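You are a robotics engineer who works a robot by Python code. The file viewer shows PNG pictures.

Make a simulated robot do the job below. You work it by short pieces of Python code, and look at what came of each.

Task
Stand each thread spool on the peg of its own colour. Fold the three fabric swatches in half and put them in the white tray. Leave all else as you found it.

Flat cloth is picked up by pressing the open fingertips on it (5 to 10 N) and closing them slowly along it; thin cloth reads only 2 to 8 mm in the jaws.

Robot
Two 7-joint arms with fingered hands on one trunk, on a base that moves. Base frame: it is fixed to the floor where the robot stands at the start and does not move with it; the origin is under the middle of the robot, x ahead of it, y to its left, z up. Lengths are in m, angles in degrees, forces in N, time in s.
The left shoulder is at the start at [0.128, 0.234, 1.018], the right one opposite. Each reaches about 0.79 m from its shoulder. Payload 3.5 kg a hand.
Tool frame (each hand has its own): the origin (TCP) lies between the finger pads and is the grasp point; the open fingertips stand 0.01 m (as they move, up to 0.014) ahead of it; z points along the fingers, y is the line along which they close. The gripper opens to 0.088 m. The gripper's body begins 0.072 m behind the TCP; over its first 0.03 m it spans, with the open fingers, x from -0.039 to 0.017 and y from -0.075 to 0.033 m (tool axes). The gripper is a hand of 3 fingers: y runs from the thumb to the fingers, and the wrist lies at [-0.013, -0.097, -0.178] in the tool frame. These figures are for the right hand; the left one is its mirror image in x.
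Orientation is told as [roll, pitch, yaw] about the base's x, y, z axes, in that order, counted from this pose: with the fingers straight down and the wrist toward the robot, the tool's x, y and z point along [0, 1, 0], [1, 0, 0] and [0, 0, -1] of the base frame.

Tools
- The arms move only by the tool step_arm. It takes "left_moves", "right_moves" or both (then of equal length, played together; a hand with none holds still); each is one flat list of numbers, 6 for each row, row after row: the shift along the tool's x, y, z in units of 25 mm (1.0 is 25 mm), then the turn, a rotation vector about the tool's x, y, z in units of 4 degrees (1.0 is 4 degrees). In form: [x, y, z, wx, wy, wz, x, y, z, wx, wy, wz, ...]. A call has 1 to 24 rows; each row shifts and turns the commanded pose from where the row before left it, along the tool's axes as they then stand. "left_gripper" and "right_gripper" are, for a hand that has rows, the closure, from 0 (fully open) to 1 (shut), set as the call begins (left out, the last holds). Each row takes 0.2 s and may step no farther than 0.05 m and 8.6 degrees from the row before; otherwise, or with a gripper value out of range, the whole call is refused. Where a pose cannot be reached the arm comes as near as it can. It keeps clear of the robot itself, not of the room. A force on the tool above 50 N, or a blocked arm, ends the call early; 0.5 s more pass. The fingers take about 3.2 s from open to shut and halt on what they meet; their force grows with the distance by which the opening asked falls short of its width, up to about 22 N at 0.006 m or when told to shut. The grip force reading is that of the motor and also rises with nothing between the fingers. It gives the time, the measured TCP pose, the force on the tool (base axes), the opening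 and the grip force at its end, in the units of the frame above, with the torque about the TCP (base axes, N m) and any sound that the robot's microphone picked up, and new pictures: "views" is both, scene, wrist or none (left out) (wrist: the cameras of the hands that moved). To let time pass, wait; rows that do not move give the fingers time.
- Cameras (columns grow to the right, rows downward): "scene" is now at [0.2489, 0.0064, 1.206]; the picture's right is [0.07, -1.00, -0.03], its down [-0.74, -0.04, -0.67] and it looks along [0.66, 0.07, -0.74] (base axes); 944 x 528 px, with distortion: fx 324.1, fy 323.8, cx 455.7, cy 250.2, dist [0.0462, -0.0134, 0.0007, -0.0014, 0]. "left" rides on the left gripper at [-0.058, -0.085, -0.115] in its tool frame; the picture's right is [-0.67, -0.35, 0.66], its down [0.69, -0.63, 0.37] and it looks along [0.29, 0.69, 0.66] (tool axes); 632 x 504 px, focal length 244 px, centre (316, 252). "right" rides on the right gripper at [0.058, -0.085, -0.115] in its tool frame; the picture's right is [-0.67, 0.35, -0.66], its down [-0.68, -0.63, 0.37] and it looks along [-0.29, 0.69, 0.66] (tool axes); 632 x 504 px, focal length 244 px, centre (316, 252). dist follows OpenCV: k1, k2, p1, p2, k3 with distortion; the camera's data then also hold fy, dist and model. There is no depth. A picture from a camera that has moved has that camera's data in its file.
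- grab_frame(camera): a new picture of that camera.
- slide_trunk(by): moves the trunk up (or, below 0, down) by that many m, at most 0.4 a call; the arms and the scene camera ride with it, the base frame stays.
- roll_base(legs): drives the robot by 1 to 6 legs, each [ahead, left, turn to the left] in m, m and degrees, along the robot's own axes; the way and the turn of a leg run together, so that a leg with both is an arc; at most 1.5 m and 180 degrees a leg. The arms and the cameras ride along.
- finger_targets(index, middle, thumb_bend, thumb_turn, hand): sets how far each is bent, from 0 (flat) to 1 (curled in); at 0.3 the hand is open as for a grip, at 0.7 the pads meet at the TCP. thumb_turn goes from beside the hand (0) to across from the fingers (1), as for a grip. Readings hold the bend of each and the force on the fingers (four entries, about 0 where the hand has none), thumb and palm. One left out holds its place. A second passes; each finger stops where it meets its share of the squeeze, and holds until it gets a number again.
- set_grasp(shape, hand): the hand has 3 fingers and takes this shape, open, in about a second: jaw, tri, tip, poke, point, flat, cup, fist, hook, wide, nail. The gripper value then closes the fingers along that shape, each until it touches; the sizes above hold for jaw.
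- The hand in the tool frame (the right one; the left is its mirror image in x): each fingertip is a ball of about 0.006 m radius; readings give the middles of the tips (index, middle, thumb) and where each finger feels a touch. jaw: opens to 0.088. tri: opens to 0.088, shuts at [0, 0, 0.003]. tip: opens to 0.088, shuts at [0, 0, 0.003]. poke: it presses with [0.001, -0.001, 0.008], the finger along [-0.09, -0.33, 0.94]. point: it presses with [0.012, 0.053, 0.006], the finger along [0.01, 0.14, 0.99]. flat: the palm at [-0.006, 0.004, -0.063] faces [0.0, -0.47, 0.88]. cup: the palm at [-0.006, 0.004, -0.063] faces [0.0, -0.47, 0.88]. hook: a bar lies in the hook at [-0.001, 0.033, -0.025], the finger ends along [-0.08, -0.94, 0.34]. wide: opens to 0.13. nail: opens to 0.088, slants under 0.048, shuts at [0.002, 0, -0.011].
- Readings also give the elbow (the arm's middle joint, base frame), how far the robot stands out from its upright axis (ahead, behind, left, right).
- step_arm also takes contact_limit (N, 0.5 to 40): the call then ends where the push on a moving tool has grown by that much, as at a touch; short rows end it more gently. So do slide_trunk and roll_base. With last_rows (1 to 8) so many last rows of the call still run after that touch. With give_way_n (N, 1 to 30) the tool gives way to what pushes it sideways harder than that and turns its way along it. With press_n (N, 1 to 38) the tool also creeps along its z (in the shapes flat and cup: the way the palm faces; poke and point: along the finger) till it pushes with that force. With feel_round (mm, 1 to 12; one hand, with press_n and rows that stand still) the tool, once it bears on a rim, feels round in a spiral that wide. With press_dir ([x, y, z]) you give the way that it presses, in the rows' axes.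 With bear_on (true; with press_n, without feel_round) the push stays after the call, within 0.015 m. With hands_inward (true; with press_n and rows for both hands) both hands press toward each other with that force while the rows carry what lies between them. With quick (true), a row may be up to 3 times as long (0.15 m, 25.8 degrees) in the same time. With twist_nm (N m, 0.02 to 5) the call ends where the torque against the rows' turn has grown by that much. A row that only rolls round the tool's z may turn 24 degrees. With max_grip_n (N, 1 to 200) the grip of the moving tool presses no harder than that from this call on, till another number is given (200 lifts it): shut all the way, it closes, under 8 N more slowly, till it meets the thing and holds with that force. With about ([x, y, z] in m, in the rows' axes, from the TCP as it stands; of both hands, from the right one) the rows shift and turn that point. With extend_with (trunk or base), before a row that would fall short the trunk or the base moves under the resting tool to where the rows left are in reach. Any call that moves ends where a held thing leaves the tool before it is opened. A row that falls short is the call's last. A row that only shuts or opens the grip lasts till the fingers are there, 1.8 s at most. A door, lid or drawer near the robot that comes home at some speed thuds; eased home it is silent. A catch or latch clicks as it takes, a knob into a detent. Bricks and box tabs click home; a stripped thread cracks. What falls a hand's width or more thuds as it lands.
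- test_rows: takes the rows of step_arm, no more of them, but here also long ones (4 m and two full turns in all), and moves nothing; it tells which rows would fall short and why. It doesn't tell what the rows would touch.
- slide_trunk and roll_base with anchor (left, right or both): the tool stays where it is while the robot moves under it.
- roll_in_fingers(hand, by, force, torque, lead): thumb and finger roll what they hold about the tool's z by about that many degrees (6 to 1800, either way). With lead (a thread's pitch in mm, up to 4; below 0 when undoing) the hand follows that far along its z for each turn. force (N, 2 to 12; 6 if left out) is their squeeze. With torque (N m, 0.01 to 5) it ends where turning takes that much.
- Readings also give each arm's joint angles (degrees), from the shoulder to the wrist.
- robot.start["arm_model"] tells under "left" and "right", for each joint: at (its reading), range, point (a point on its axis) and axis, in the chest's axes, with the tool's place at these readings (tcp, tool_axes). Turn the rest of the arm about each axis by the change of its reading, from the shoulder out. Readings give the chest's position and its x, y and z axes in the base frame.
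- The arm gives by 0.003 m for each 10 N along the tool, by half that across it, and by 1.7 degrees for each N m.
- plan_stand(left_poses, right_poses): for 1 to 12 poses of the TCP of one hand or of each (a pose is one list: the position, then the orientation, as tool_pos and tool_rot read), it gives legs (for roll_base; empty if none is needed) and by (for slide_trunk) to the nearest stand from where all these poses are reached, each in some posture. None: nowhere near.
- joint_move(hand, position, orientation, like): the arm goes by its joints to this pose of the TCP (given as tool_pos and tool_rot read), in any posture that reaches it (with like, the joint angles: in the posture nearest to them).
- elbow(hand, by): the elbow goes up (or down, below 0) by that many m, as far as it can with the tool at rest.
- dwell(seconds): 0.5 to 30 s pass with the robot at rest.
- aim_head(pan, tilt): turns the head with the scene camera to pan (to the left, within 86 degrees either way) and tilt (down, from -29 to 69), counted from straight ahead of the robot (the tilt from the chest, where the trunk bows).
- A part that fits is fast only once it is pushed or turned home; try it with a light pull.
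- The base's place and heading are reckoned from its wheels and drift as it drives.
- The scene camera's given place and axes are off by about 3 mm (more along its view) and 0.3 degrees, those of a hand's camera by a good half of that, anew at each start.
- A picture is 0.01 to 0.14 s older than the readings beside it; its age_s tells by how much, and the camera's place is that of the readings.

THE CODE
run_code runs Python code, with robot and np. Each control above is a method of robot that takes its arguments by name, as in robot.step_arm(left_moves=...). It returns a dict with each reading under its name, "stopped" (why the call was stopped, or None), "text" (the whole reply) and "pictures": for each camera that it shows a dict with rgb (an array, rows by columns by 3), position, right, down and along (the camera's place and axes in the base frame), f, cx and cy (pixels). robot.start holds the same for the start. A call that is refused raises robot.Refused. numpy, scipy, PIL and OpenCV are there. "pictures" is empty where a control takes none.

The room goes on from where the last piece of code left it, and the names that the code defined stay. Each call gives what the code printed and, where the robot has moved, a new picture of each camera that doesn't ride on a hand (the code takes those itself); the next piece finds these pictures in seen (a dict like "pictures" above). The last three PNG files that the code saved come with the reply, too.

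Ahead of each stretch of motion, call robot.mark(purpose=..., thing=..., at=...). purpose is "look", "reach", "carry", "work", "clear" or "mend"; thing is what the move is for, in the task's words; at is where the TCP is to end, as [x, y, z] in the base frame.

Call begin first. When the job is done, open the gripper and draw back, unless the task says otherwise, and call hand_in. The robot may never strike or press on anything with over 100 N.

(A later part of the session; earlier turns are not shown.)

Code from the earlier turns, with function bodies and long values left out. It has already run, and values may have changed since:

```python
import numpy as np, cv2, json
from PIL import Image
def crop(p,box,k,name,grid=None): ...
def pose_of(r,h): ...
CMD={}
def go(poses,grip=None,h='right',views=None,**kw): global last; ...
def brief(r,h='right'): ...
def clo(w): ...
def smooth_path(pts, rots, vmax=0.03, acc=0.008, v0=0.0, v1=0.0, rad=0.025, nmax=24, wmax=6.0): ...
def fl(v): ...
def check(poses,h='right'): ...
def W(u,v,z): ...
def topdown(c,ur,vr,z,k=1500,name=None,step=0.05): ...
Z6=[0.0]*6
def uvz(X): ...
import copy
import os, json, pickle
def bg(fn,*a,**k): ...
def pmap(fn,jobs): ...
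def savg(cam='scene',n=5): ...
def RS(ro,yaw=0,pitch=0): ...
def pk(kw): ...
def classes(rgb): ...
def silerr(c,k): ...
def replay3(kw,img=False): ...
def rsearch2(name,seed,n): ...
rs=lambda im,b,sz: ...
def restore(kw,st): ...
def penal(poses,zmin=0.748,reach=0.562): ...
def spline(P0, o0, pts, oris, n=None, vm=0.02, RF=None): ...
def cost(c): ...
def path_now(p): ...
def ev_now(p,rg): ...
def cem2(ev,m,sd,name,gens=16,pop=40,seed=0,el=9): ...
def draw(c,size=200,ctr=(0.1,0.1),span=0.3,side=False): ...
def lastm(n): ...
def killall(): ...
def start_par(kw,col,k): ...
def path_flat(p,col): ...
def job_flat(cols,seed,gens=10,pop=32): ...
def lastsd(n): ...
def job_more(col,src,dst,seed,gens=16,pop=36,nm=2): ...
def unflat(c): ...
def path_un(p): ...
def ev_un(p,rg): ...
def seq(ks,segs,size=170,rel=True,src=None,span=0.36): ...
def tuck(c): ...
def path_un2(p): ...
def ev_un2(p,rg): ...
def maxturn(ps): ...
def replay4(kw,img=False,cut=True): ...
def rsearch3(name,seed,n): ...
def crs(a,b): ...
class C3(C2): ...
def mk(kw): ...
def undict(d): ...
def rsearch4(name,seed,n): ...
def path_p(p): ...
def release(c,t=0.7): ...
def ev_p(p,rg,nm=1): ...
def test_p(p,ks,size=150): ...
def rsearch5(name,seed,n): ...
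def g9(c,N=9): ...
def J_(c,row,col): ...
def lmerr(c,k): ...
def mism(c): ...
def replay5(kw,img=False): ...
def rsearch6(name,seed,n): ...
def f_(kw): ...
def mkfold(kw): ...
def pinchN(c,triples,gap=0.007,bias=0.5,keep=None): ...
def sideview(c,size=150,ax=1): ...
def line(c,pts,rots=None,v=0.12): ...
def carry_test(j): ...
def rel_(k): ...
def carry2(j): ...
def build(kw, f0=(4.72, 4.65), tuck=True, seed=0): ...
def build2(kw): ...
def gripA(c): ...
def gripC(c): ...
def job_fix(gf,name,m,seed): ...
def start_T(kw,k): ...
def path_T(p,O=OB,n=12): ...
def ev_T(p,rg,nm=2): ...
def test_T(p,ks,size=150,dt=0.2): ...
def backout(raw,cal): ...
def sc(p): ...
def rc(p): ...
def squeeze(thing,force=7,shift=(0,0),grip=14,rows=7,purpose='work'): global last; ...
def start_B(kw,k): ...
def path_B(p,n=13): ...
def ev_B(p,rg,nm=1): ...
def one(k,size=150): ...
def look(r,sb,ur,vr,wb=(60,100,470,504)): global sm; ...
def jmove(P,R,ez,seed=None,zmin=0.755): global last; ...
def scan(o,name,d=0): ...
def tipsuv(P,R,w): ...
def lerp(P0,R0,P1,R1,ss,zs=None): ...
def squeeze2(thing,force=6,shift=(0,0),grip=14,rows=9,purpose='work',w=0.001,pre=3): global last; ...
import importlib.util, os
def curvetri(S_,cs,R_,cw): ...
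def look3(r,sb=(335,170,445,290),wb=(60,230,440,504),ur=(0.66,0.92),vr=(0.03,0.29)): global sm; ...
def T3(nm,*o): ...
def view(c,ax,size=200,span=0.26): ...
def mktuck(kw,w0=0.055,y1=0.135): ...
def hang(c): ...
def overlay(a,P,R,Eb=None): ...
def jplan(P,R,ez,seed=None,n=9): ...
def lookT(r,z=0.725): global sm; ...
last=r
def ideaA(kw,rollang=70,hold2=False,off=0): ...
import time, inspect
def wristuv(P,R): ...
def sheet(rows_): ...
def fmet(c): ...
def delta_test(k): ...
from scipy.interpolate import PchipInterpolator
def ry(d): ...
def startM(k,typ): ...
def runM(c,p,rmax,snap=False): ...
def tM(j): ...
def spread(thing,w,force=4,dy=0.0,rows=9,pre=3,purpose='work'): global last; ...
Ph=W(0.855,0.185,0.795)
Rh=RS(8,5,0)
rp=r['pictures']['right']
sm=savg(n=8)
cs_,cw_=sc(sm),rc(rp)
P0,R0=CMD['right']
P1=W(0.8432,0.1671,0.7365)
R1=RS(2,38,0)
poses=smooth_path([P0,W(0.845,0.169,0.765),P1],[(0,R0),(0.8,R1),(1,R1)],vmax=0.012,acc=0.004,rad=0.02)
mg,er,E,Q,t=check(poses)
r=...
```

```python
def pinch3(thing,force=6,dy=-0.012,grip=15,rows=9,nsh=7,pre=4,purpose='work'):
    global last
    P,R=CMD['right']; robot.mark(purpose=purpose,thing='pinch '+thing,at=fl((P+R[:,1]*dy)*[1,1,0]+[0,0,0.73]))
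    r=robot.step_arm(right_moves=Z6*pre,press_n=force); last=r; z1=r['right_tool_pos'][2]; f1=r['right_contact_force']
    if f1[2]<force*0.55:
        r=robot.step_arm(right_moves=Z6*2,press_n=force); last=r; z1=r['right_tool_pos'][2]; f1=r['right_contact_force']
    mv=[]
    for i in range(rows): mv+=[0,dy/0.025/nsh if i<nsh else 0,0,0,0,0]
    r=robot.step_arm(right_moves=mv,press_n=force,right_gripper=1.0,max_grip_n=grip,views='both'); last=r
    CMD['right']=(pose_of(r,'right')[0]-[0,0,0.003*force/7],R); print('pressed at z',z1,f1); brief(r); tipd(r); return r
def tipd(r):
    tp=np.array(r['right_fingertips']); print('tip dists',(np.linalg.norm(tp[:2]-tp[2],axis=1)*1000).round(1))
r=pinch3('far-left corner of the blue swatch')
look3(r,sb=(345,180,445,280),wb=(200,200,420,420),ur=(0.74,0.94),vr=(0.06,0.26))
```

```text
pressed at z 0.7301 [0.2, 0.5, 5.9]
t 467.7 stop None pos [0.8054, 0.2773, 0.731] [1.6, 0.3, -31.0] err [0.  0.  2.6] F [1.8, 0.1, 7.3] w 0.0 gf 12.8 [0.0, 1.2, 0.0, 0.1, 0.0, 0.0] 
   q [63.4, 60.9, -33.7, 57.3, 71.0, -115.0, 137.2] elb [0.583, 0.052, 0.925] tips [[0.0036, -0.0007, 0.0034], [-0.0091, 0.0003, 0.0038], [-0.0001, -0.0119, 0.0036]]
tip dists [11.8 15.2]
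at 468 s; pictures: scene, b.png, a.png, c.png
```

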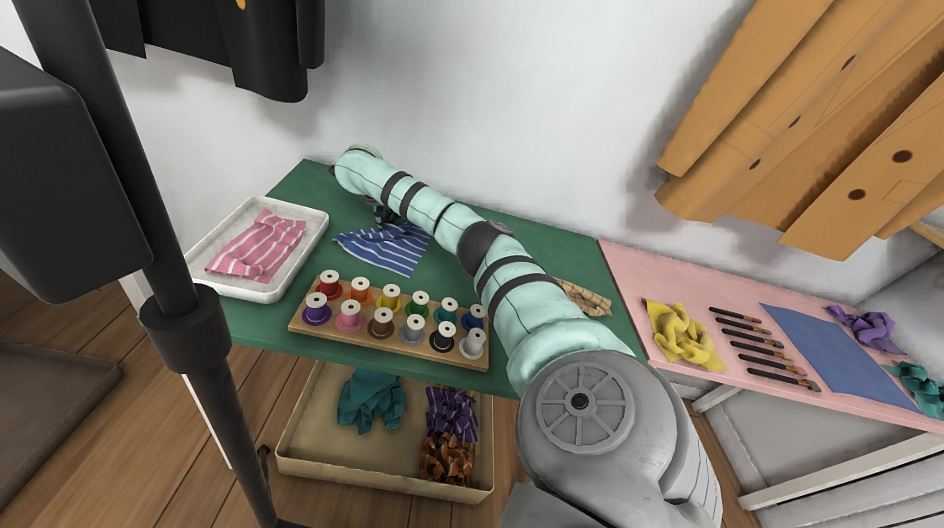

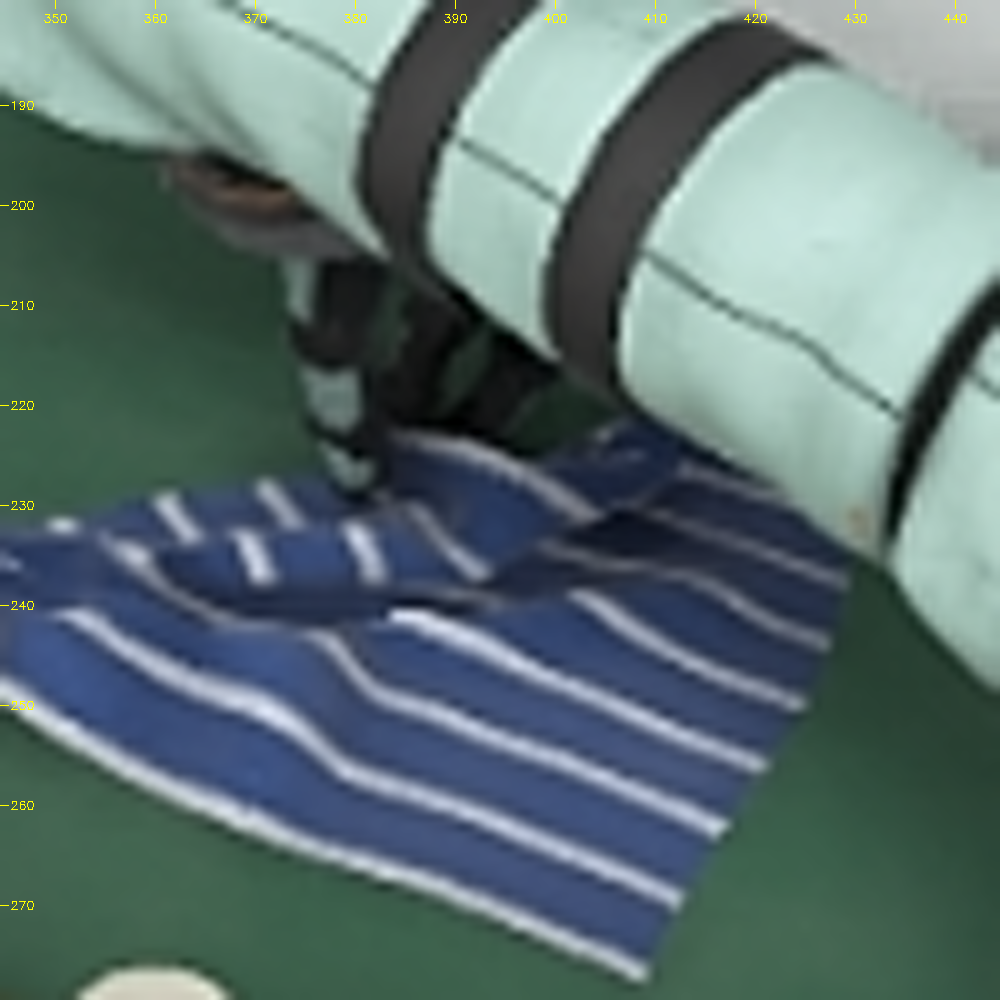

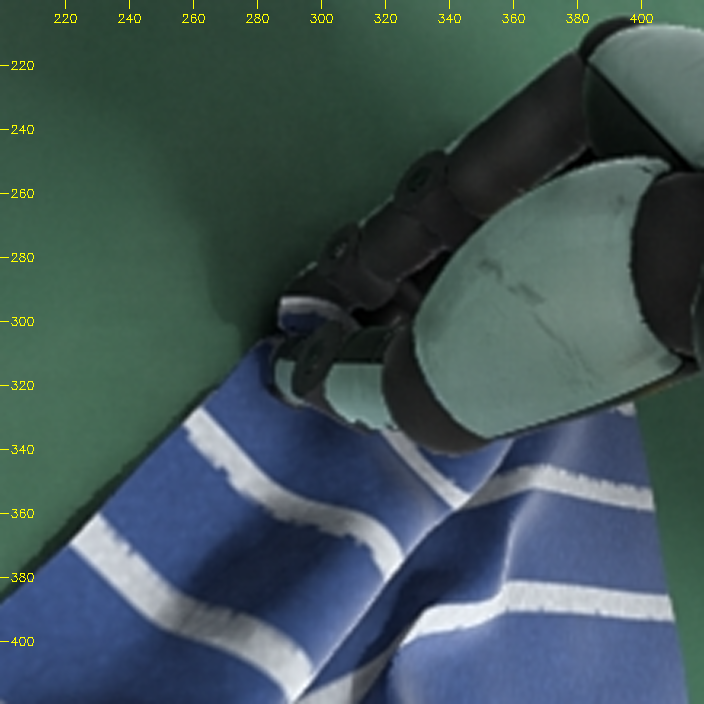

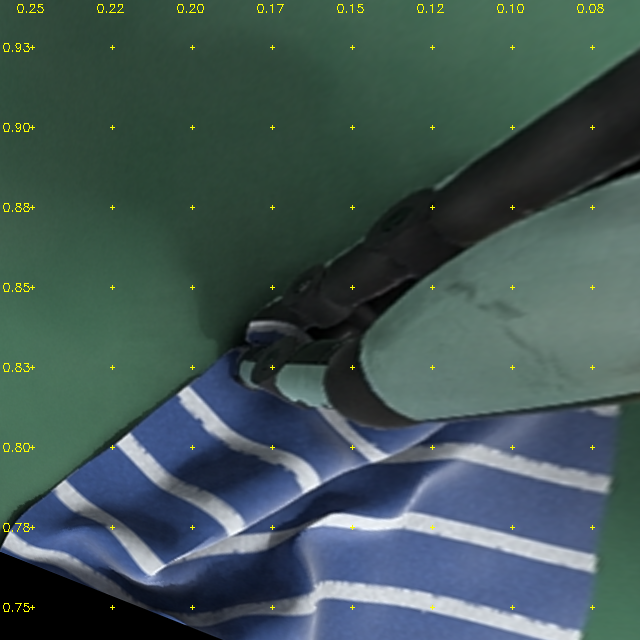

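```python
P0,R0=CMD['right']
Pl=W(0.879,0.256,0.742); Rl=RS(3,8,0)
poses=smooth_path([P0,W(0.842,0.188,0.772),W(0.868,0.232,0.768),Pl],[(0,R0),(1,Rl)],vmax=0.014,acc=0.003,rad=0.03)
mg,er,E,Q,t=check(poses); print(len(poses),round(mg,1),er,uvz(E[-1]).round(3),Q[-1].round(0),t,E[:,2].min(),E[:,2].max())
if mg>8 and 'every row' in t:
    robot.mark(purpose='mend',thing='draw the blue swatch flat',at=fl(Pl))
    r=go(poses,views='both'); brief(r); tipd(r)
    look3(r,sb=(325,180,445,290),wb=(140,200,520,504),ur=(0.70,0.94),vr=(0.04,0.30))
```

```text
14 27.6 2.737053135113238e-07 [0.568 0.052 0.951] [ 78.  52. -40.  30.  58. -77.  87.] every row is in reach 0.9250804675593485 0.9510664156112916
t 471.0 stop None pos [0.8423, 0.3642, 0.7383] [2.5, 0.5, -1.2] err [ 2.   0.7 -3.7] F [-0.9, -0.4, -1.2] w 0.0 gf 15.2 [0.0, 0.1, 0.0, 0.1, 0.0, 0.0] 
   q [79.0, 51.3, -39.1, 26.9, 56.7, -76.3, 85.3] elb [0.554, 0.128, 0.952] tips [[0.0036, -0.0007, 0.0034], [-0.0114, -0.0011, 0.0023], [-0.0009, -0.0079, 0.0032]]
tip dists [ 8.5 12.5]
at 471 s; pictures: scene, b.png, a.png, c.png
```

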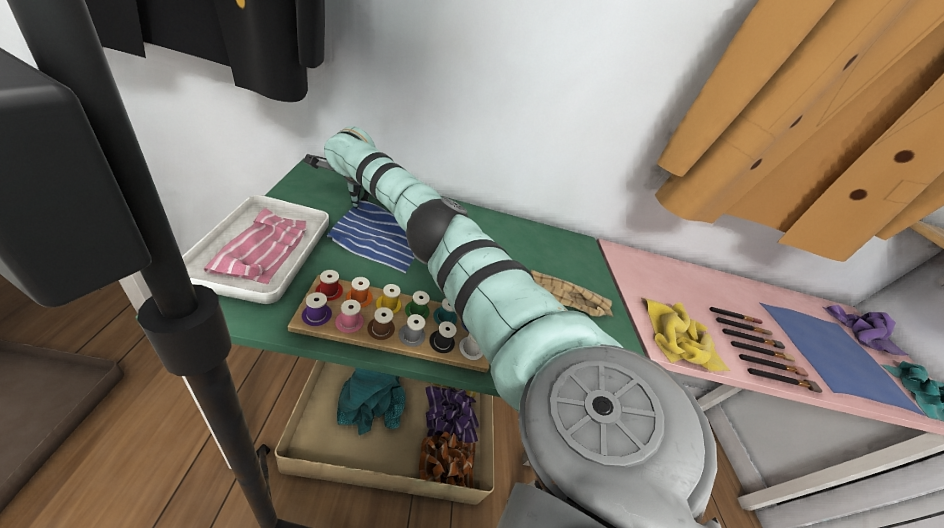

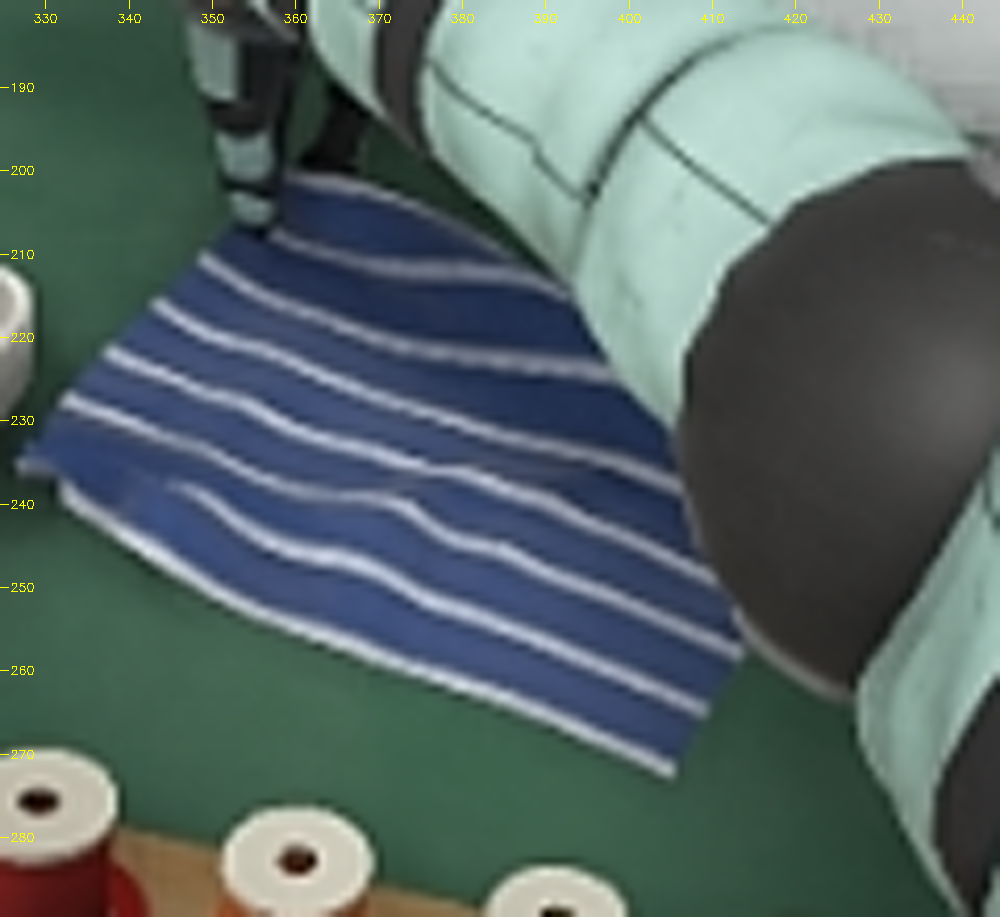

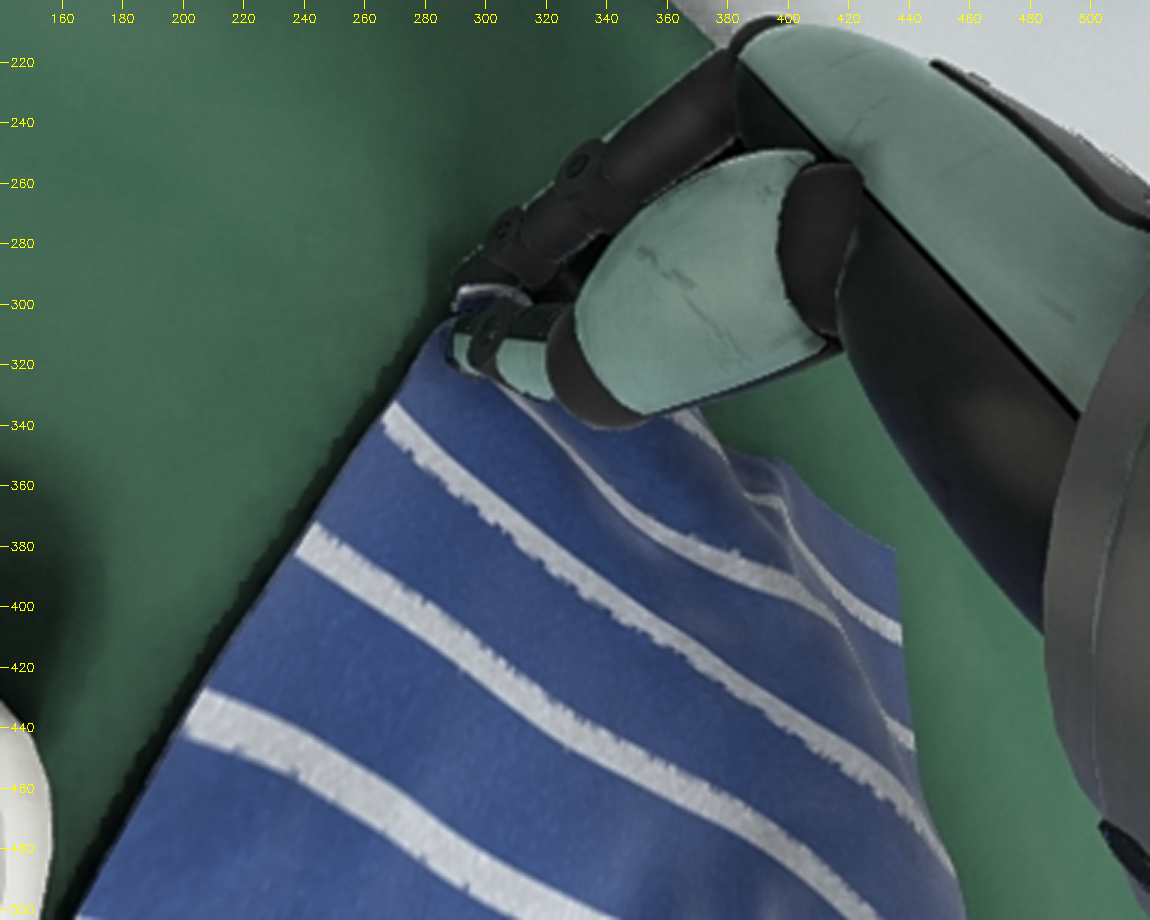

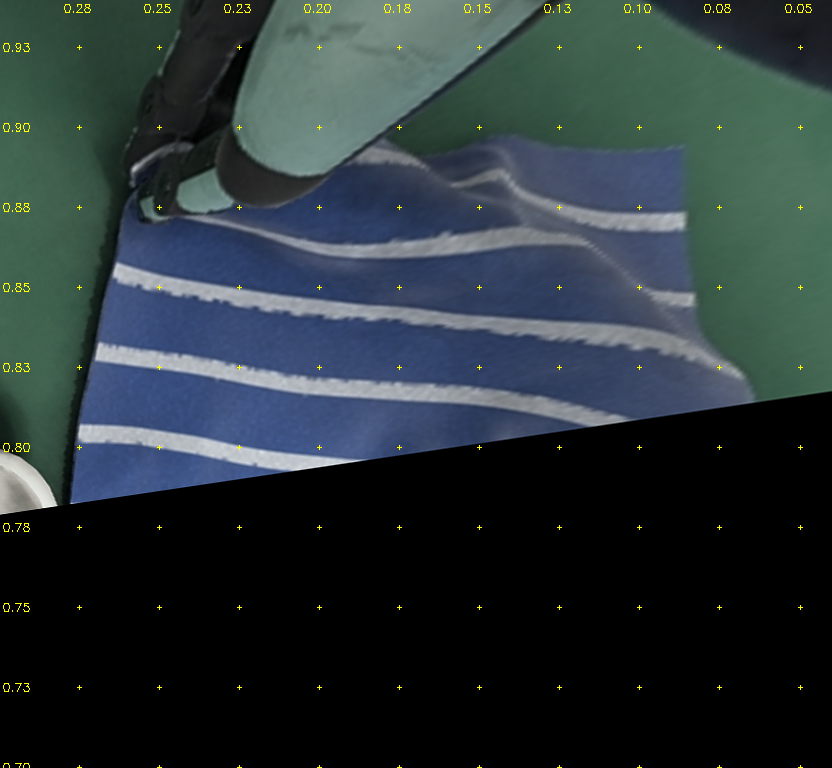

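```python
P0,R0=CMD['right']
Pa=W(0.876,0.178,0.800); Ra_=RS(42,6,-4)
poses=smooth_path([P0,W(0.878,0.243,0.776),W(0.877,0.212,0.797),Pa],[(0,R0),(1,Ra_)],vmax=0.012,acc=0.003,rad=0.025)
mg,er,E,Q,t=check(poses); print(len(poses),round(mg,1),er,uvz(E[-1]).round(3),Q[-1].round(0),t,E[:,2].min(),E[:,2].max())
if mg>8 and 'every row' in t:
    robot.mark(purpose='work',thing='fold the blue swatch in half',at=fl(W(0.868,0.105,0.745)))
    r=go(poses,views='both'); brief(r); tipd(r)
    look3(r,sb=(325,180,445,290),wb=(100,220,460,504),ur=(0.70,0.94),vr=(0.04,0.30))
```

```text
13 31.4 2.251557247053511e-07 [ 0.587 -0.161  0.956] [ 33.  81. -15.  75.  72. -46. 100.] every row is in reach 0.9436886445225918 0.9563897918818324
t 473.8 stop None pos [0.8475, 0.2851, 0.7967] [41.4, 4.7, 1.1] err [ 0.5 -0.6 -3.3] F [1.0, -0.3, -0.7] w 0.0 gf 14.7 [0.0, 0.0, 0.0, 0.1, 0.0, 0.0] 
   q [34.0, 81.4, -16.6, 74.4, 72.9, -45.3, 99.5] elb [0.603, -0.086, 0.959] tips [[0.0036, -0.0007, 0.0034], [-0.0114, -0.0011, 0.0023], [-0.0009, -0.0079, 0.0032]]
tip dists [ 8.5 12.5]
at 474 s; pictures: scene, b.png, a.png, c.png
```

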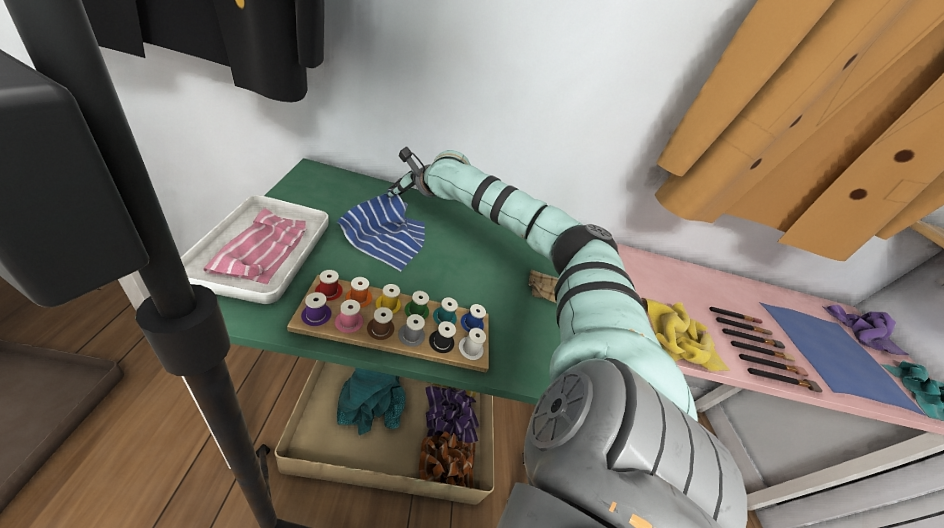

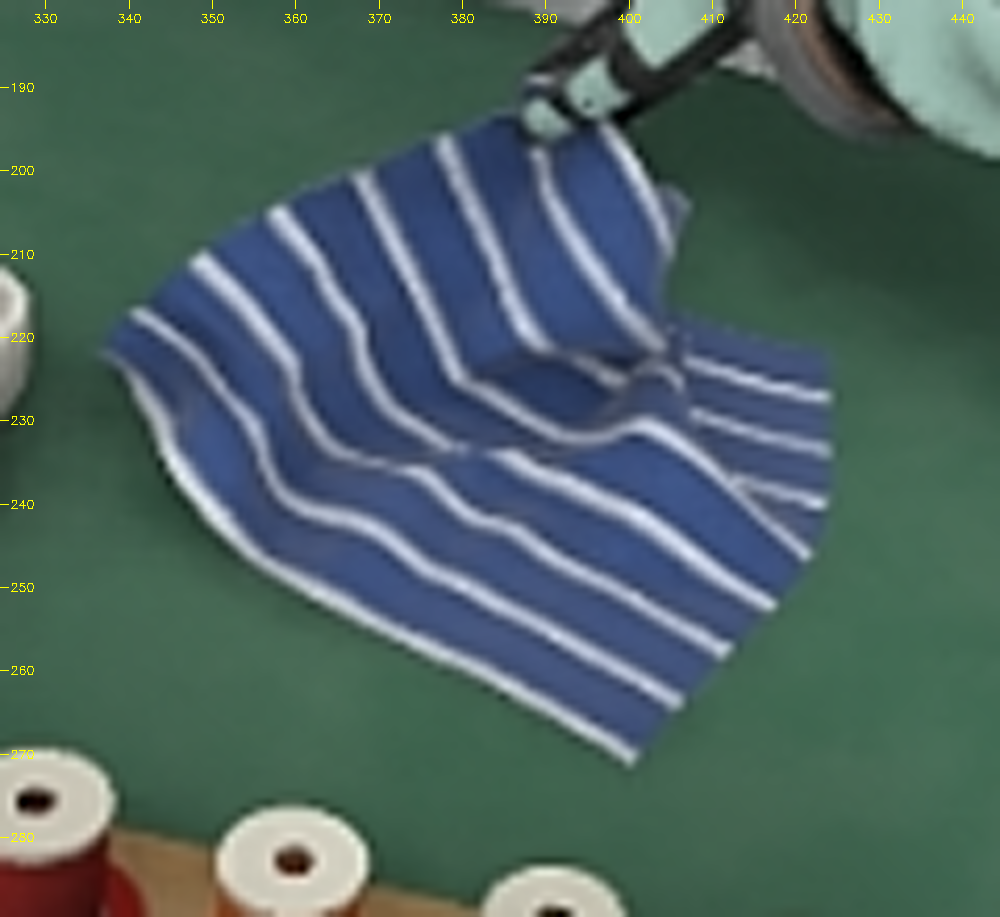

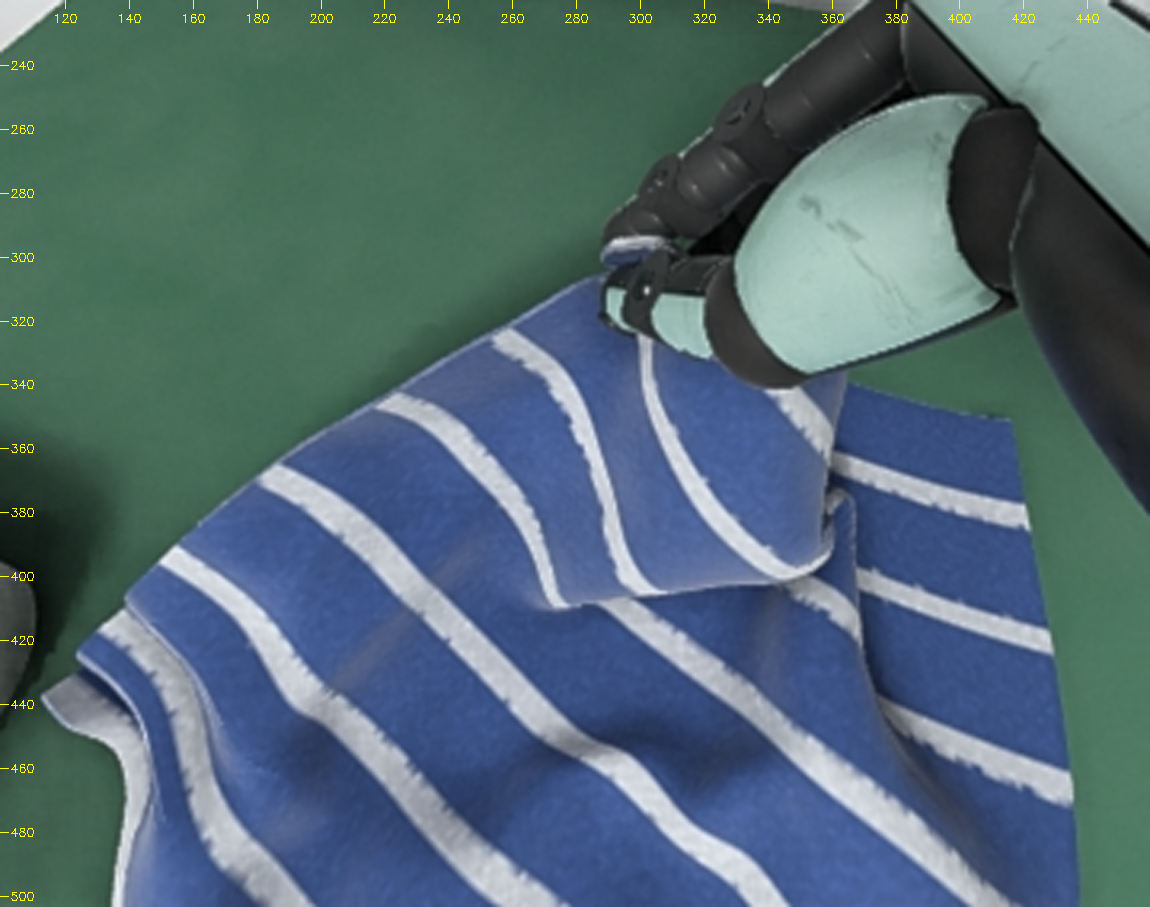

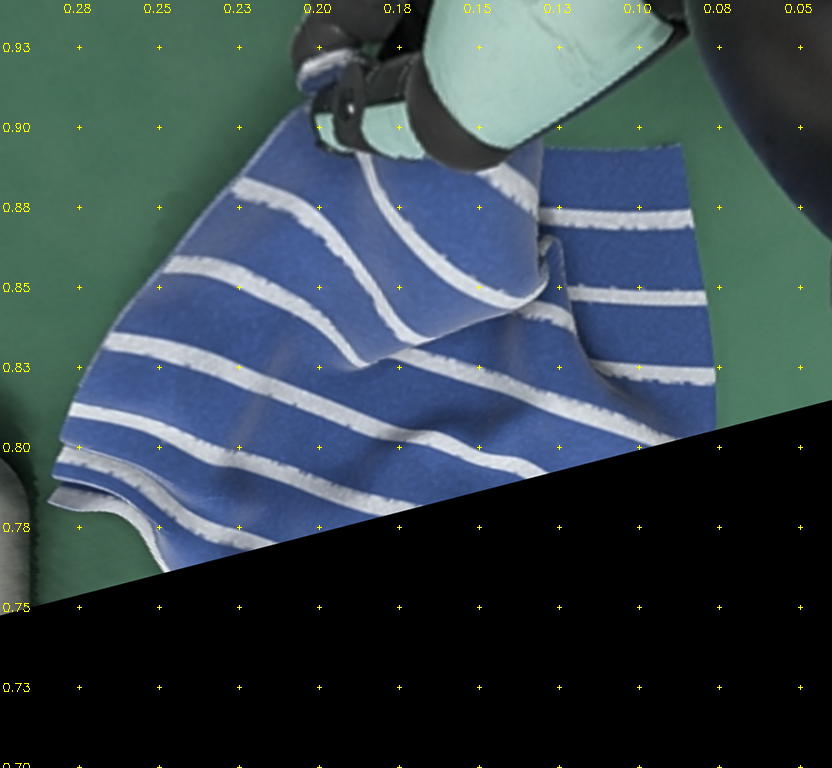

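```python
rp=r['pictures']['right']; cs_,cw_=sc(sm),rc(rp)
for nm,a_,b_ in (('edge s5',(378,196.5),(257,324)),('edge s4',(368,201),(219,346)),('edge s3',(357.5,205),(183,366)),('edge s2',(348.5,210.5),(152,393)),('edge s1',(341,217),(133,412)),('D',(337,222),(113,438)),('kink s4',(380,225),(274,409)),('kink s5',(388,221),(300,404)),('kink s6',(404,221),(348,400)),('FR',(424,222),(416,351)),('R s7',(424,227),(421,382)),('R s5',(423.5,240),(435,467))):
    T3(nm,(cs_,a_),(cw_,b_))
topdown(cs_,(0.68,0.94),(0.04,0.30),0.721,3800,'c.png',step=0.025)
crop(sm,(330,182,434,278),11,'b.png',5)
```

```text
edge s5 [0.8581 0.2041 0.7829] [0.  0.2]
edge s4 [0.8414 0.2226 0.7754] [0.4 1.4]
edge s3 [0.8268 0.2415 0.7675] [0.3 1.1]
edge s2 [0.81   0.2556 0.7584] [0.1 0.6]
edge s1 [0.7988 0.2681 0.7441] [0.3 0.9]
D [0.7844 0.2722 0.7395] [0.6 2. ]
kink s4 [0.825  0.1855 0.7284] [0.3 1. ]
kink s5 [0.8303 0.1686 0.7419] [0.  0.1]
kink s6 [0.8404 0.1358 0.7455] [1.2 4.4]
FR [0.897  0.0863 0.7173] [0.2 0.6]
R s7 [0.8721 0.0834 0.72  ] [0.1 0.2]
R s5 [0.8225 0.0764 0.7191] [0.3 1. ]
at 474 s; pictures: c.png, b.png
```

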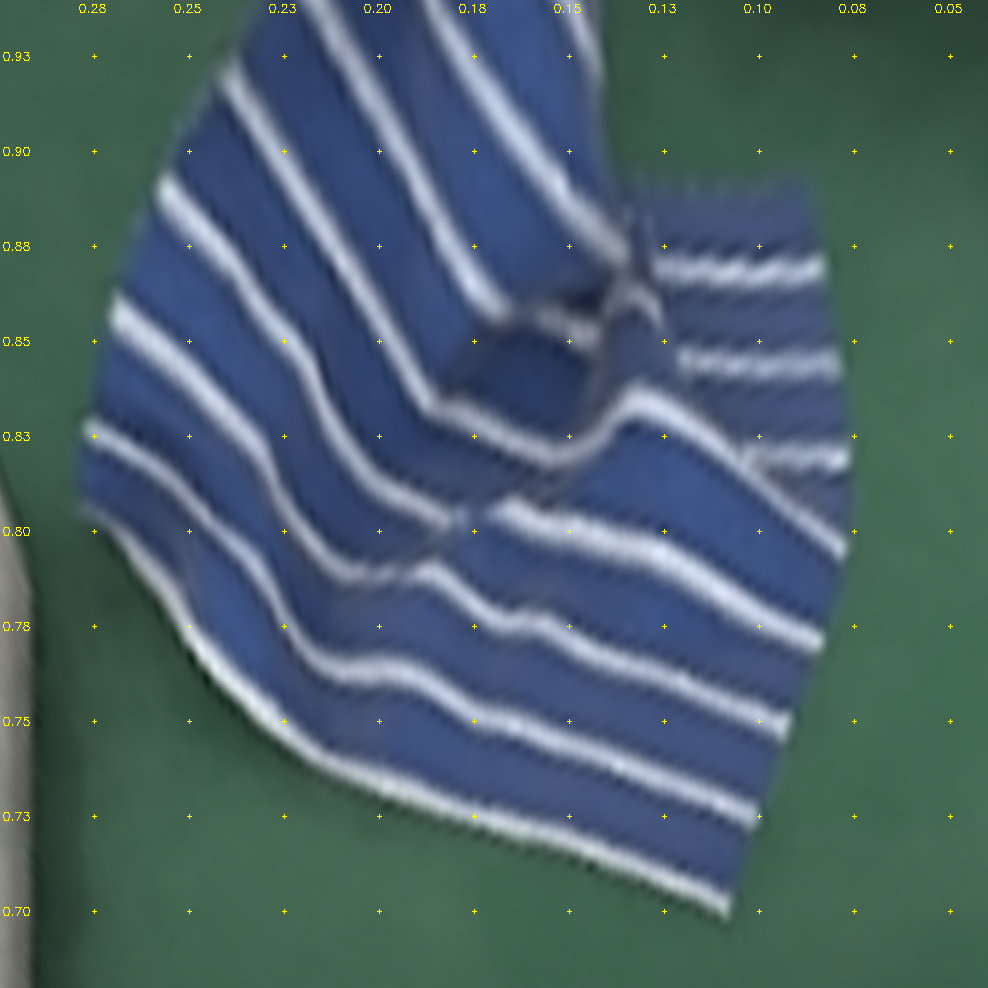

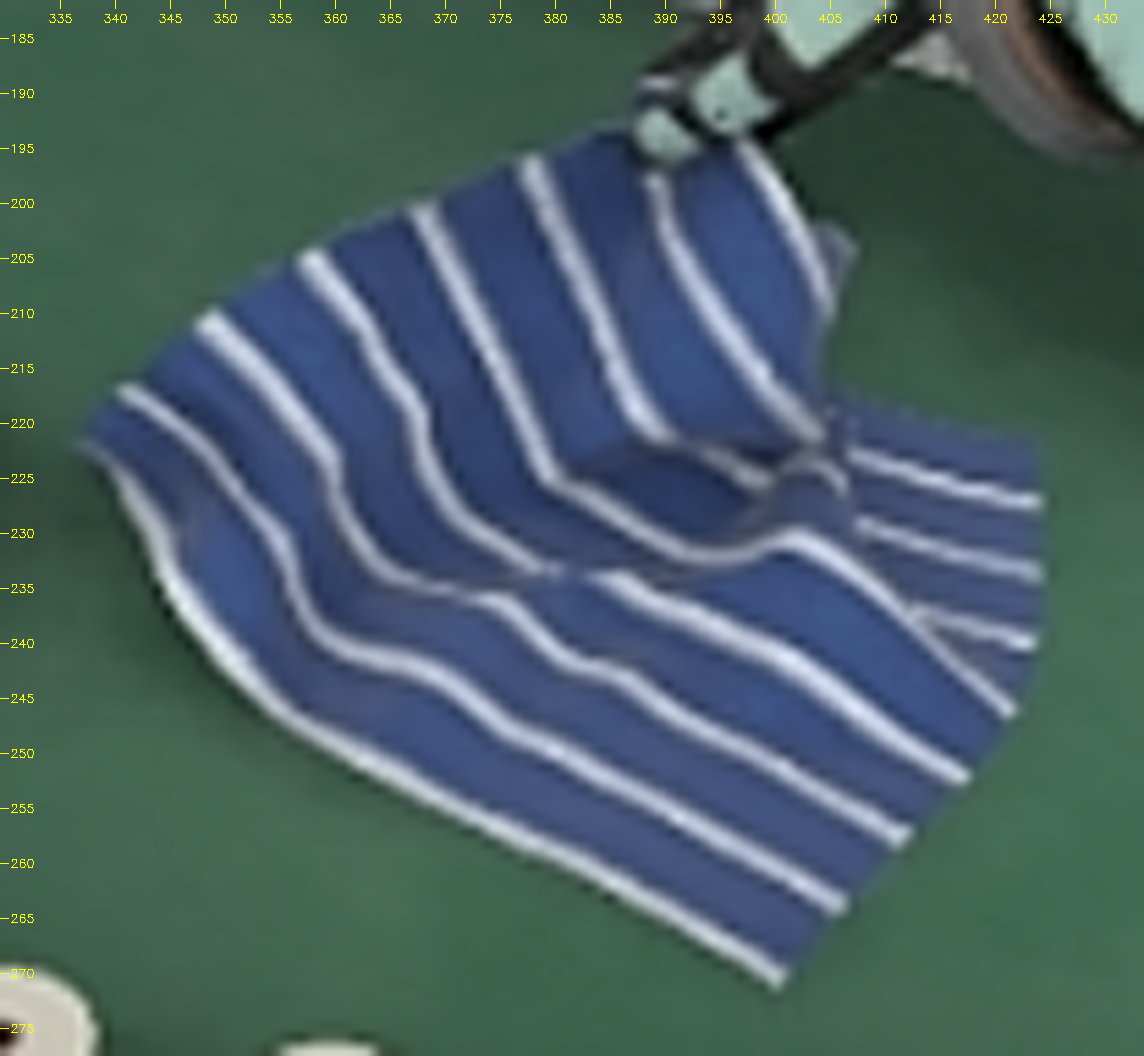

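```python
th_=np.radians(8); ex_=np.array([np.sin(th_),np.cos(th_)]); ey_=np.array([np.cos(th_),-np.sin(th_)]); O_=np.array([0.703,0.103])
def w2b(p): d=np.array(p[:2])-O_; return np.array([d@ex_,d@ey_,p[2]-0.7195])
OBSB={(8,5):(0.8581,0.2041,0.7829),(8,4):(0.8414,0.2226,0.7754),(8,3):(0.8268,0.2415,0.7675),(8,2):(0.81,0.2556,0.7584),(0,8):(0.897,0.0863,0.7195),(0,5):(0.8225,0.0764,0.7195),(0,0):(0.700,0.108,0.7195),(0,2):(0.748,0.092,0.7195),(4,0):(0.732,0.198,0.7195),(3,8):(0.893,0.155,0.725)}
def mkv(bh,dg,mu,muc=1.0,ks=200000.,seed=0,cub=0.3,damp=3.0): return C3(n=9,L=0.196,diag=dg,bl=0.005,bh=bh,dgf=0.7,cub=cub,ks=ks,kd=1.0,mu=mu,muc=muc,damp=damp,th=0.003,seed=seed)
def sail(j):
    bh,dg,mu=j; c=mkv(bh,dg,mu); c.settle(0.05)
    pinchN(c,[(8*9+6,8*9+7,8*9+8)],gap=0.008,bias=1.0)
    P=w2b((0.874,0.260,0.7383)); c.move(P,t=0.5)
    for p,ro in (((0.872,0.248,0.768),10),((0.871,0.226,0.787),22),((0.870,0.20,0.795),34),((0.869,0.184,0.796),42)): c.move(w2b(p),ry(ro),t=0.45)
    c.move(c.P,t=0.3); X=c.x.reshape(9,9,3)
    e=[np.linalg.norm(X[k]-w2b(v))*1000 for k,v in OBSB.items()]
    return np.round(e).astype(int),view(c,'top',200,0.26)
jobs=[(bh,dg,mu) for dg in 'TF' for mu in (0.5,1.0) for bh in (0.006,0.011,0.016,0.022,0.03)]
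t0=time.time(); out=pmap(sail,jobs); print(time.time()-t0)
for j,o in zip(jobs,out): print(j,o[0],o[0].mean().round(1))
Image.fromarray(sheet([[o[1] for o in out[i*5:i*5+5]] for i in range(4)])).save('a.png')
```

```text
21.319742918014526
(0.006, 'T', 0.5) [30 29 31 34 23  1  9  2 12 24] 19.5
(0.011, 'T', 0.5) [30 30 33 37 21  2  8  2 13 23] 19.9
(0.016, 'T', 0.5) [31 32 36 40 17  4  8  3 14 20] 20.5
(0.022, 'T', 0.5) [33 36 42 46 13  7  8  4 15 18] 22.2
(0.03, 'T', 0.5) [34 37 41 43 24  3 12  4 17 24] 23.9
(0.006, 'T', 1.0) [22 29 41 50 10  5  3  6 10 14] 19.0
(0.011, 'T', 1.0) [15 28 37 36 17  4  3  5  9 14] 16.8
(0.016, 'T', 1.0) [15 13 19 22 18  6  5  5 12 33] 14.8
(0.022, 'T', 1.0) [33 36 43 48  5 12  9  5 19 14] 22.4
(0.03, 'T', 1.0) [35 40 48 53  6 12  8  6 19 14] 24.1
(0.006, 'F', 0.5) [39 49 63 70 33 19 26 21 27 28] 37.5
(0.011, 'F', 0.5) [26 25 28 29 24 14 24 19 22 32] 24.3
(0.016, 'F', 0.5) [40 45 46 43 21  9 30 19 35 16] 30.4
(0.022, 'F', 0.5) [28 29 35 39 20  9 32 20 36 16] 26.4
(0.03, 'F', 0.5) [26 28 34 38 62 39 38 36 37 53] 39.1
(0.006, 'F', 1.0) [39 38 36 42 10  4 24 16 25 28] 26.2
(0.011, 'F', 1.0) [40 46 44 41 14  4 28 16 33 10] 27.6
(0.016, 'F', 1.0) [40 47 48 44 14  4 29 16 35  9] 28.6
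(0.022, 'F', 1.0) [30 31 37 42 11  3 31 17 38  7] 24.7
(0.03, 'F', 1.0) [27 27 32 35 13  3 31 17 34 10] 22.9
at 474 s; pictures: a.png
```

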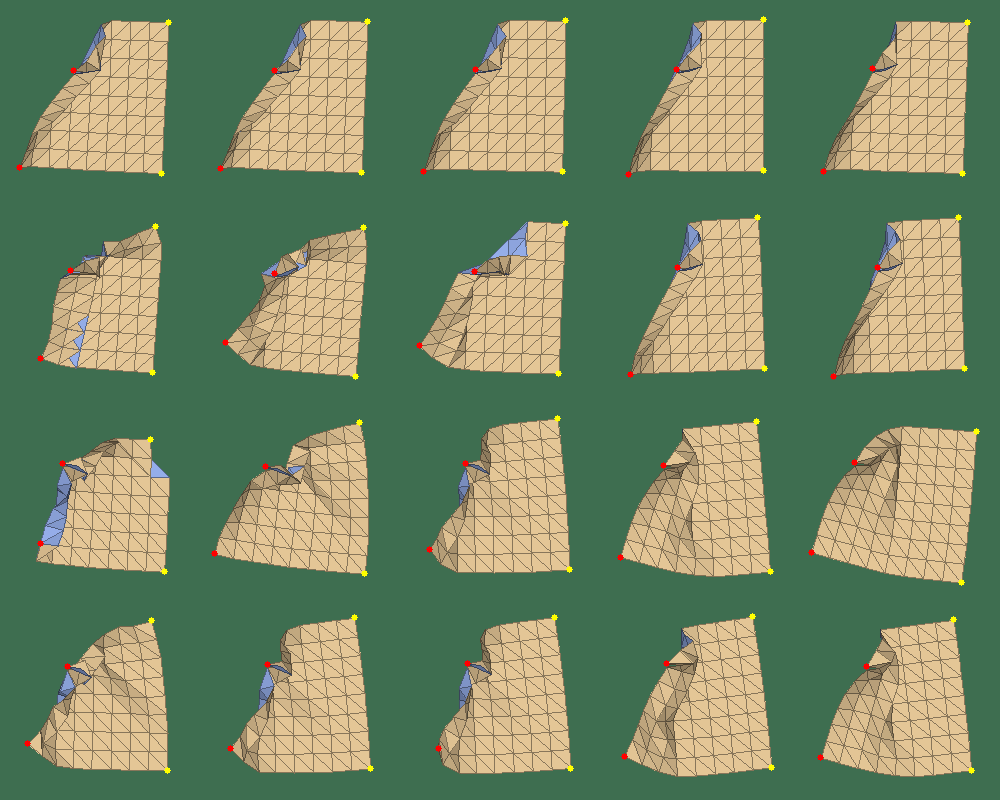

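```python
rgE=np.random.default_rng(5)
MIX=[dict(bh=float(b),dg='TF'[i%2],mu=float(rgE.uniform(0.6,1.1)),muc=float(rgE.uniform(0.8,2.5)),ks=float(rgE.choice([6e4,1.2e5,2e5])),seed=i,cub=0.4,damp=float(rgE.uniform(3,7))) for i,b in enumerate([0.008,0.022,0.012,0.016,0.02,0.01,0.024,0.014])]
def startC(k,typ):
    c=mkv(**MIX[k]); c.settle(0.05)
    if typ=='n': pinchN(c,[(3*9+4,4*9+4,5*9+4)],gap=0.008,bias=0.5)
    elif typ=='w':
        ix=[2*9+4,6*9+4]; c.x[[3*9+4,4*9+4,5*9+4],2]+=[0.002,0.004,0.002]; c.x.reshape(9,9,3)[4,:,2]+=0.002
        c.P=np.r_[c.x[ix].mean(0)[:2],0.0104]; c.R=np.eye(3); c.keep(ix); c.move(c.P,t=1.5,loc=np.array([[-0.003,0,-0.0104],[0.003,0,-0.0104]])); c.move(c.P,t=0.1)
    return c
SC_={(k,t):startC(k,t) for k in range(8) for t in 'nw'}
def runC(c,K,v=0.12,snap=False):
    c=copy.deepcopy(c); K=np.array([[0,c.P[2],0]]+list(K),float); x0=c.P[0]
    s=np.r_[0,np.cumsum(np.linalg.norm(np.diff(K[:,:2],axis=0),axis=1)+1e-4)]; f=PchipInterpolator(s,K); T=s[-1]/v; n=20; ims=[view(c,'top',130)] if snap else []
    for i in range(1,n+1):
        t=i/n; t=0.6*t+0.4*(3*t*t-2*t**3); q=f(t*s[-1]); c.move([x0+q[0],c.P[1],q[1]],ry(q[2]),T/n)
        if snap and i in (7,11,15): ims.append(view(c,'top',130))
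    c.move(c.P,t=0.15); c.damp=15; c.settle(0.4)
    if snap: ims.append(view(c,'top',130))
    return fmet(c),ims
KN=[(0,0.07,0),(-0.03,0.08,20),(-0.08,0.05,45),(-0.11,0.015,45)]; KWd=[(0,0.05,0),(-0.03,0.055,20),(-0.07,0.035,45),(-0.09,0.012,45)]
def tC(j): return runC(SC_[j],KN if j[1]=='n' else KWd,snap=True)
jobs=[(k,t) for t in 'nw' for k in range(8)]; t0=time.time(); out=pmap(tC,jobs); print(time.time()-t0)
for j,o in zip(jobs,out): print(j,MIX[j[0]]['bh'],o[0])
Image.fromarray(sheet([out[i][1]+out[i+8][1] for i in range(8)])).save('a.png')
```

```text
12.986879587173462
(0, 'n') 0.008 [15 34 48 36 49]
(1, 'n') 0.022 [18 35 18 49 24]
(2, 'n') 0.012 [20 53 47 40 39]
(3, 'n') 0.016 [22 45 38 39 52]
(4, 'n') 0.02 [24 36 45 40 36]
(5, 'n') 0.01 [21 41 57 34 39]
(6, 'n') 0.024 [24 32 47 48 26]
(7, 'n') 0.014 [21 22 47 38 30]
(0, 'w') 0.008 [26 12 82 20 65]
(1, 'w') 0.022 [40 90 61 32 41]
(2, 'w') 0.012 [ 36 104  89  26  48]
(3, 'w') 0.016 [ 48 112 128  37  45]
(4, 'w') 0.02 [23 80 35 44 33]
(5, 'w') 0.01 [29 59 45 23 48]
(6, 'w') 0.024 [16  8 36 50 25]
(7, 'w') 0.014 [36 83 70 40 37]
at 474 s; pictures: a.png
```

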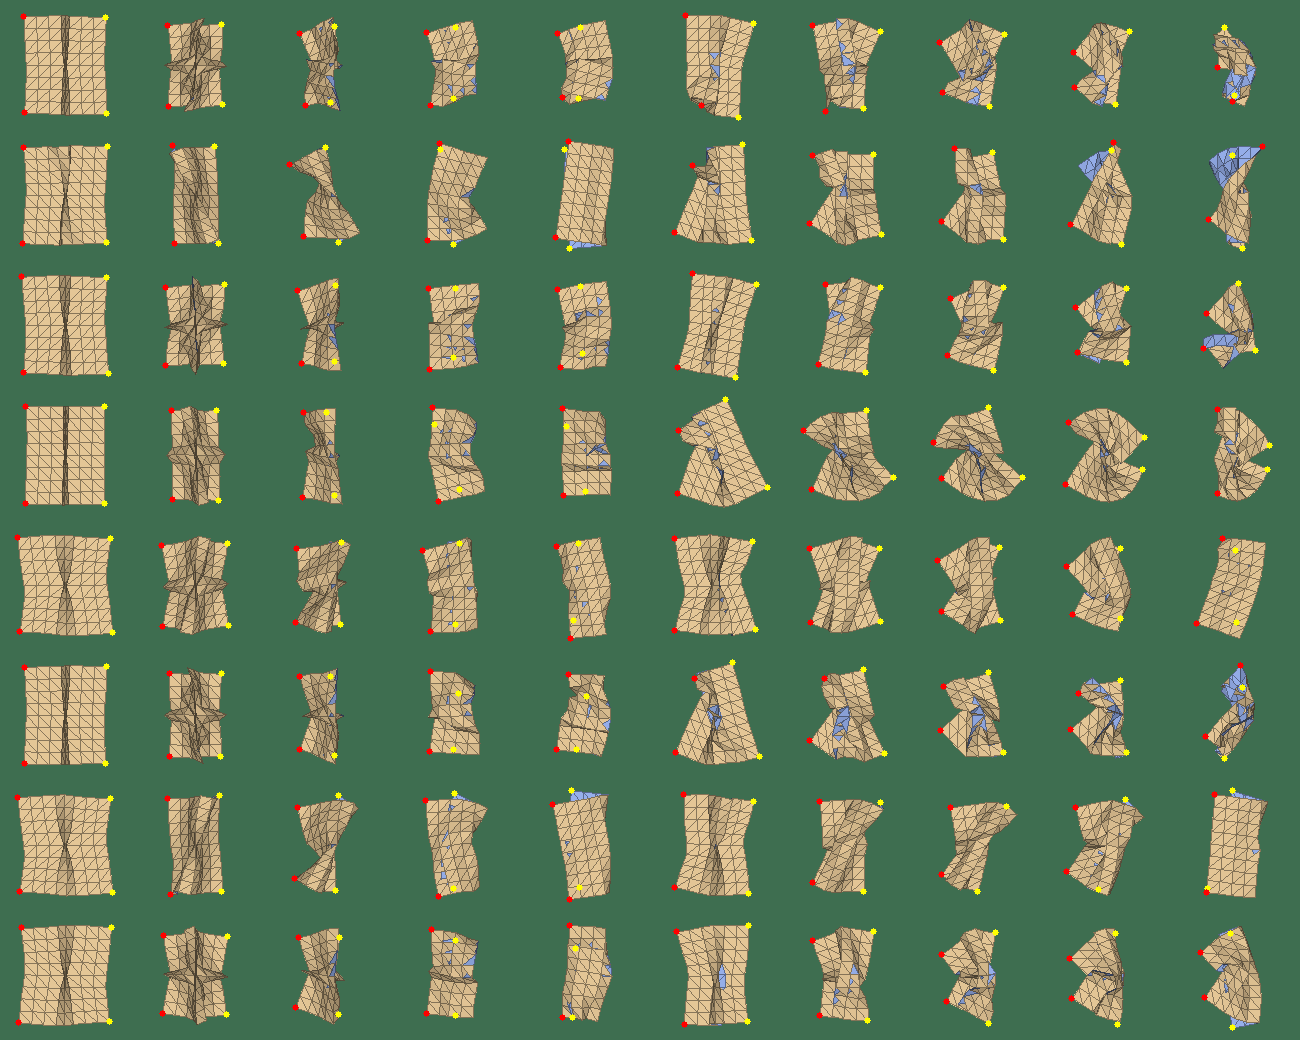

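```python
def KofP(p): return [(p[0],max(p[1],0.02),np.clip(p[2],-15,45)),(p[3],max(p[4],0.02),np.clip(p[5],-15,45)),(p[6],max(p[7],0.015),45),(p[8],0.014,45)]
def costm(m): return m[0]+0.25*(m[1]+m[2])/2+0.8*abs(50-m[3])+0.15*m[4]
def evC(j):
    p,k=j
    try: return costm(runC(SC_[k,'n'],KofP(p),v=float(np.clip(p[9],0.08,0.25)))[0])
    except Exception: return 200
def cemC(fn,mu,sd,its,pop,nm,name,ev):
    rg=np.random.default_rng(1); mu=np.array(mu,float); sd=np.array(sd,float); H=[]
    for it in range(its):
        Pp=mu+sd*rg.normal(size=(pop,len(mu))); Pp[0]=mu; ks=rg.choice(8,nm,replace=False)
        S=np.array(pmap(ev,[(p,k) for p in Pp for k in ks])).reshape(pop,nm).mean(1); o=np.argsort(S)[:max(4,pop//4)]
        mu=0.25*mu+0.75*Pp[o].mean(0); sd=0.5*sd+0.5*Pp[o].std(0); H.append((S[0],S[o].mean(),mu.copy(),sd.copy())); pickle.dump(H,open(name,'wb'))
pidC=bg(cemC,None,[0,0.07,0,-0.03,0.08,20,-0.08,0.05,-0.11,0.14],[0.015,0.018,10,0.02,0.018,12,0.025,0.016,0.035,0.04],7,24,4,'cemC.pkl',evC)
time.sleep(100); print(os.path.exists('cemC.pkl'))
```

```text
True
at 474 s; pictures: none, as the robot has not moved
```

```python
time.sleep(170); H=pickle.load(open('cemC.pkl','rb'))
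for h_ in H: print(round(h_[0],1),round(h_[1],1),h_[2].round(3).tolist())
```

```text
41.1 30.9 [0.006, 0.07, -5.51, -0.023, 0.08, 21.135, -0.091, 0.049, -0.141, 0.138]
41.2 25.5 [0.007, 0.062, -4.287, -0.022, 0.084, 20.136, -0.095, 0.056, -0.165, 0.147]
33.4 25.9 [0.007, 0.063, -5.831, -0.037, 0.086, 12.855, -0.099, 0.059, -0.177, 0.138]
at 474 s; pictures: none, as the robot has not moved
```

```python
time.sleep(170); H=pickle.load(open('cemC.pkl','rb')); print(len(H))
```

```text
5
at 474 s; pictures: none, as the robot has not moved
```

```python
time.sleep(120); H=pickle.load(open('cemC.pkl','rb'))
for h_ in H: print(round(h_[0],1),round(h_[1],1),h_[2].round(3).tolist())
print(H[-1][3].round(3))
```

```text
41.1 30.9 [0.006, 0.07, -5.51, -0.023, 0.08, 21.135, -0.091, 0.049, -0.141, 0.138]
41.2 25.5 [0.007, 0.062, -4.287, -0.022, 0.084, 20.136, -0.095, 0.056, -0.165, 0.147]
33.4 25.9 [0.007, 0.063, -5.831, -0.037, 0.086, 12.855, -0.099, 0.059, -0.177, 0.138]
24.0 24.7 [0.005, 0.065, -6.149, -0.031, 0.092, 14.836, -0.103, 0.057, -0.181, 0.147]
33.2 22.9 [0.005, 0.062, -7.318, -0.026, 0.089, 13.428, -0.099, 0.058, -0.19, 0.138]
15.7 20.6 [0.005, 0.058, -9.114, -0.026, 0.09, 11.047, -0.1, 0.058, -0.186, 0.136]
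[0.006 0.017 3.994 0.013 0.004 5.433 0.01  0.009 0.014 0.015]
at 474 s; pictures: none, as the robot has not moved
```

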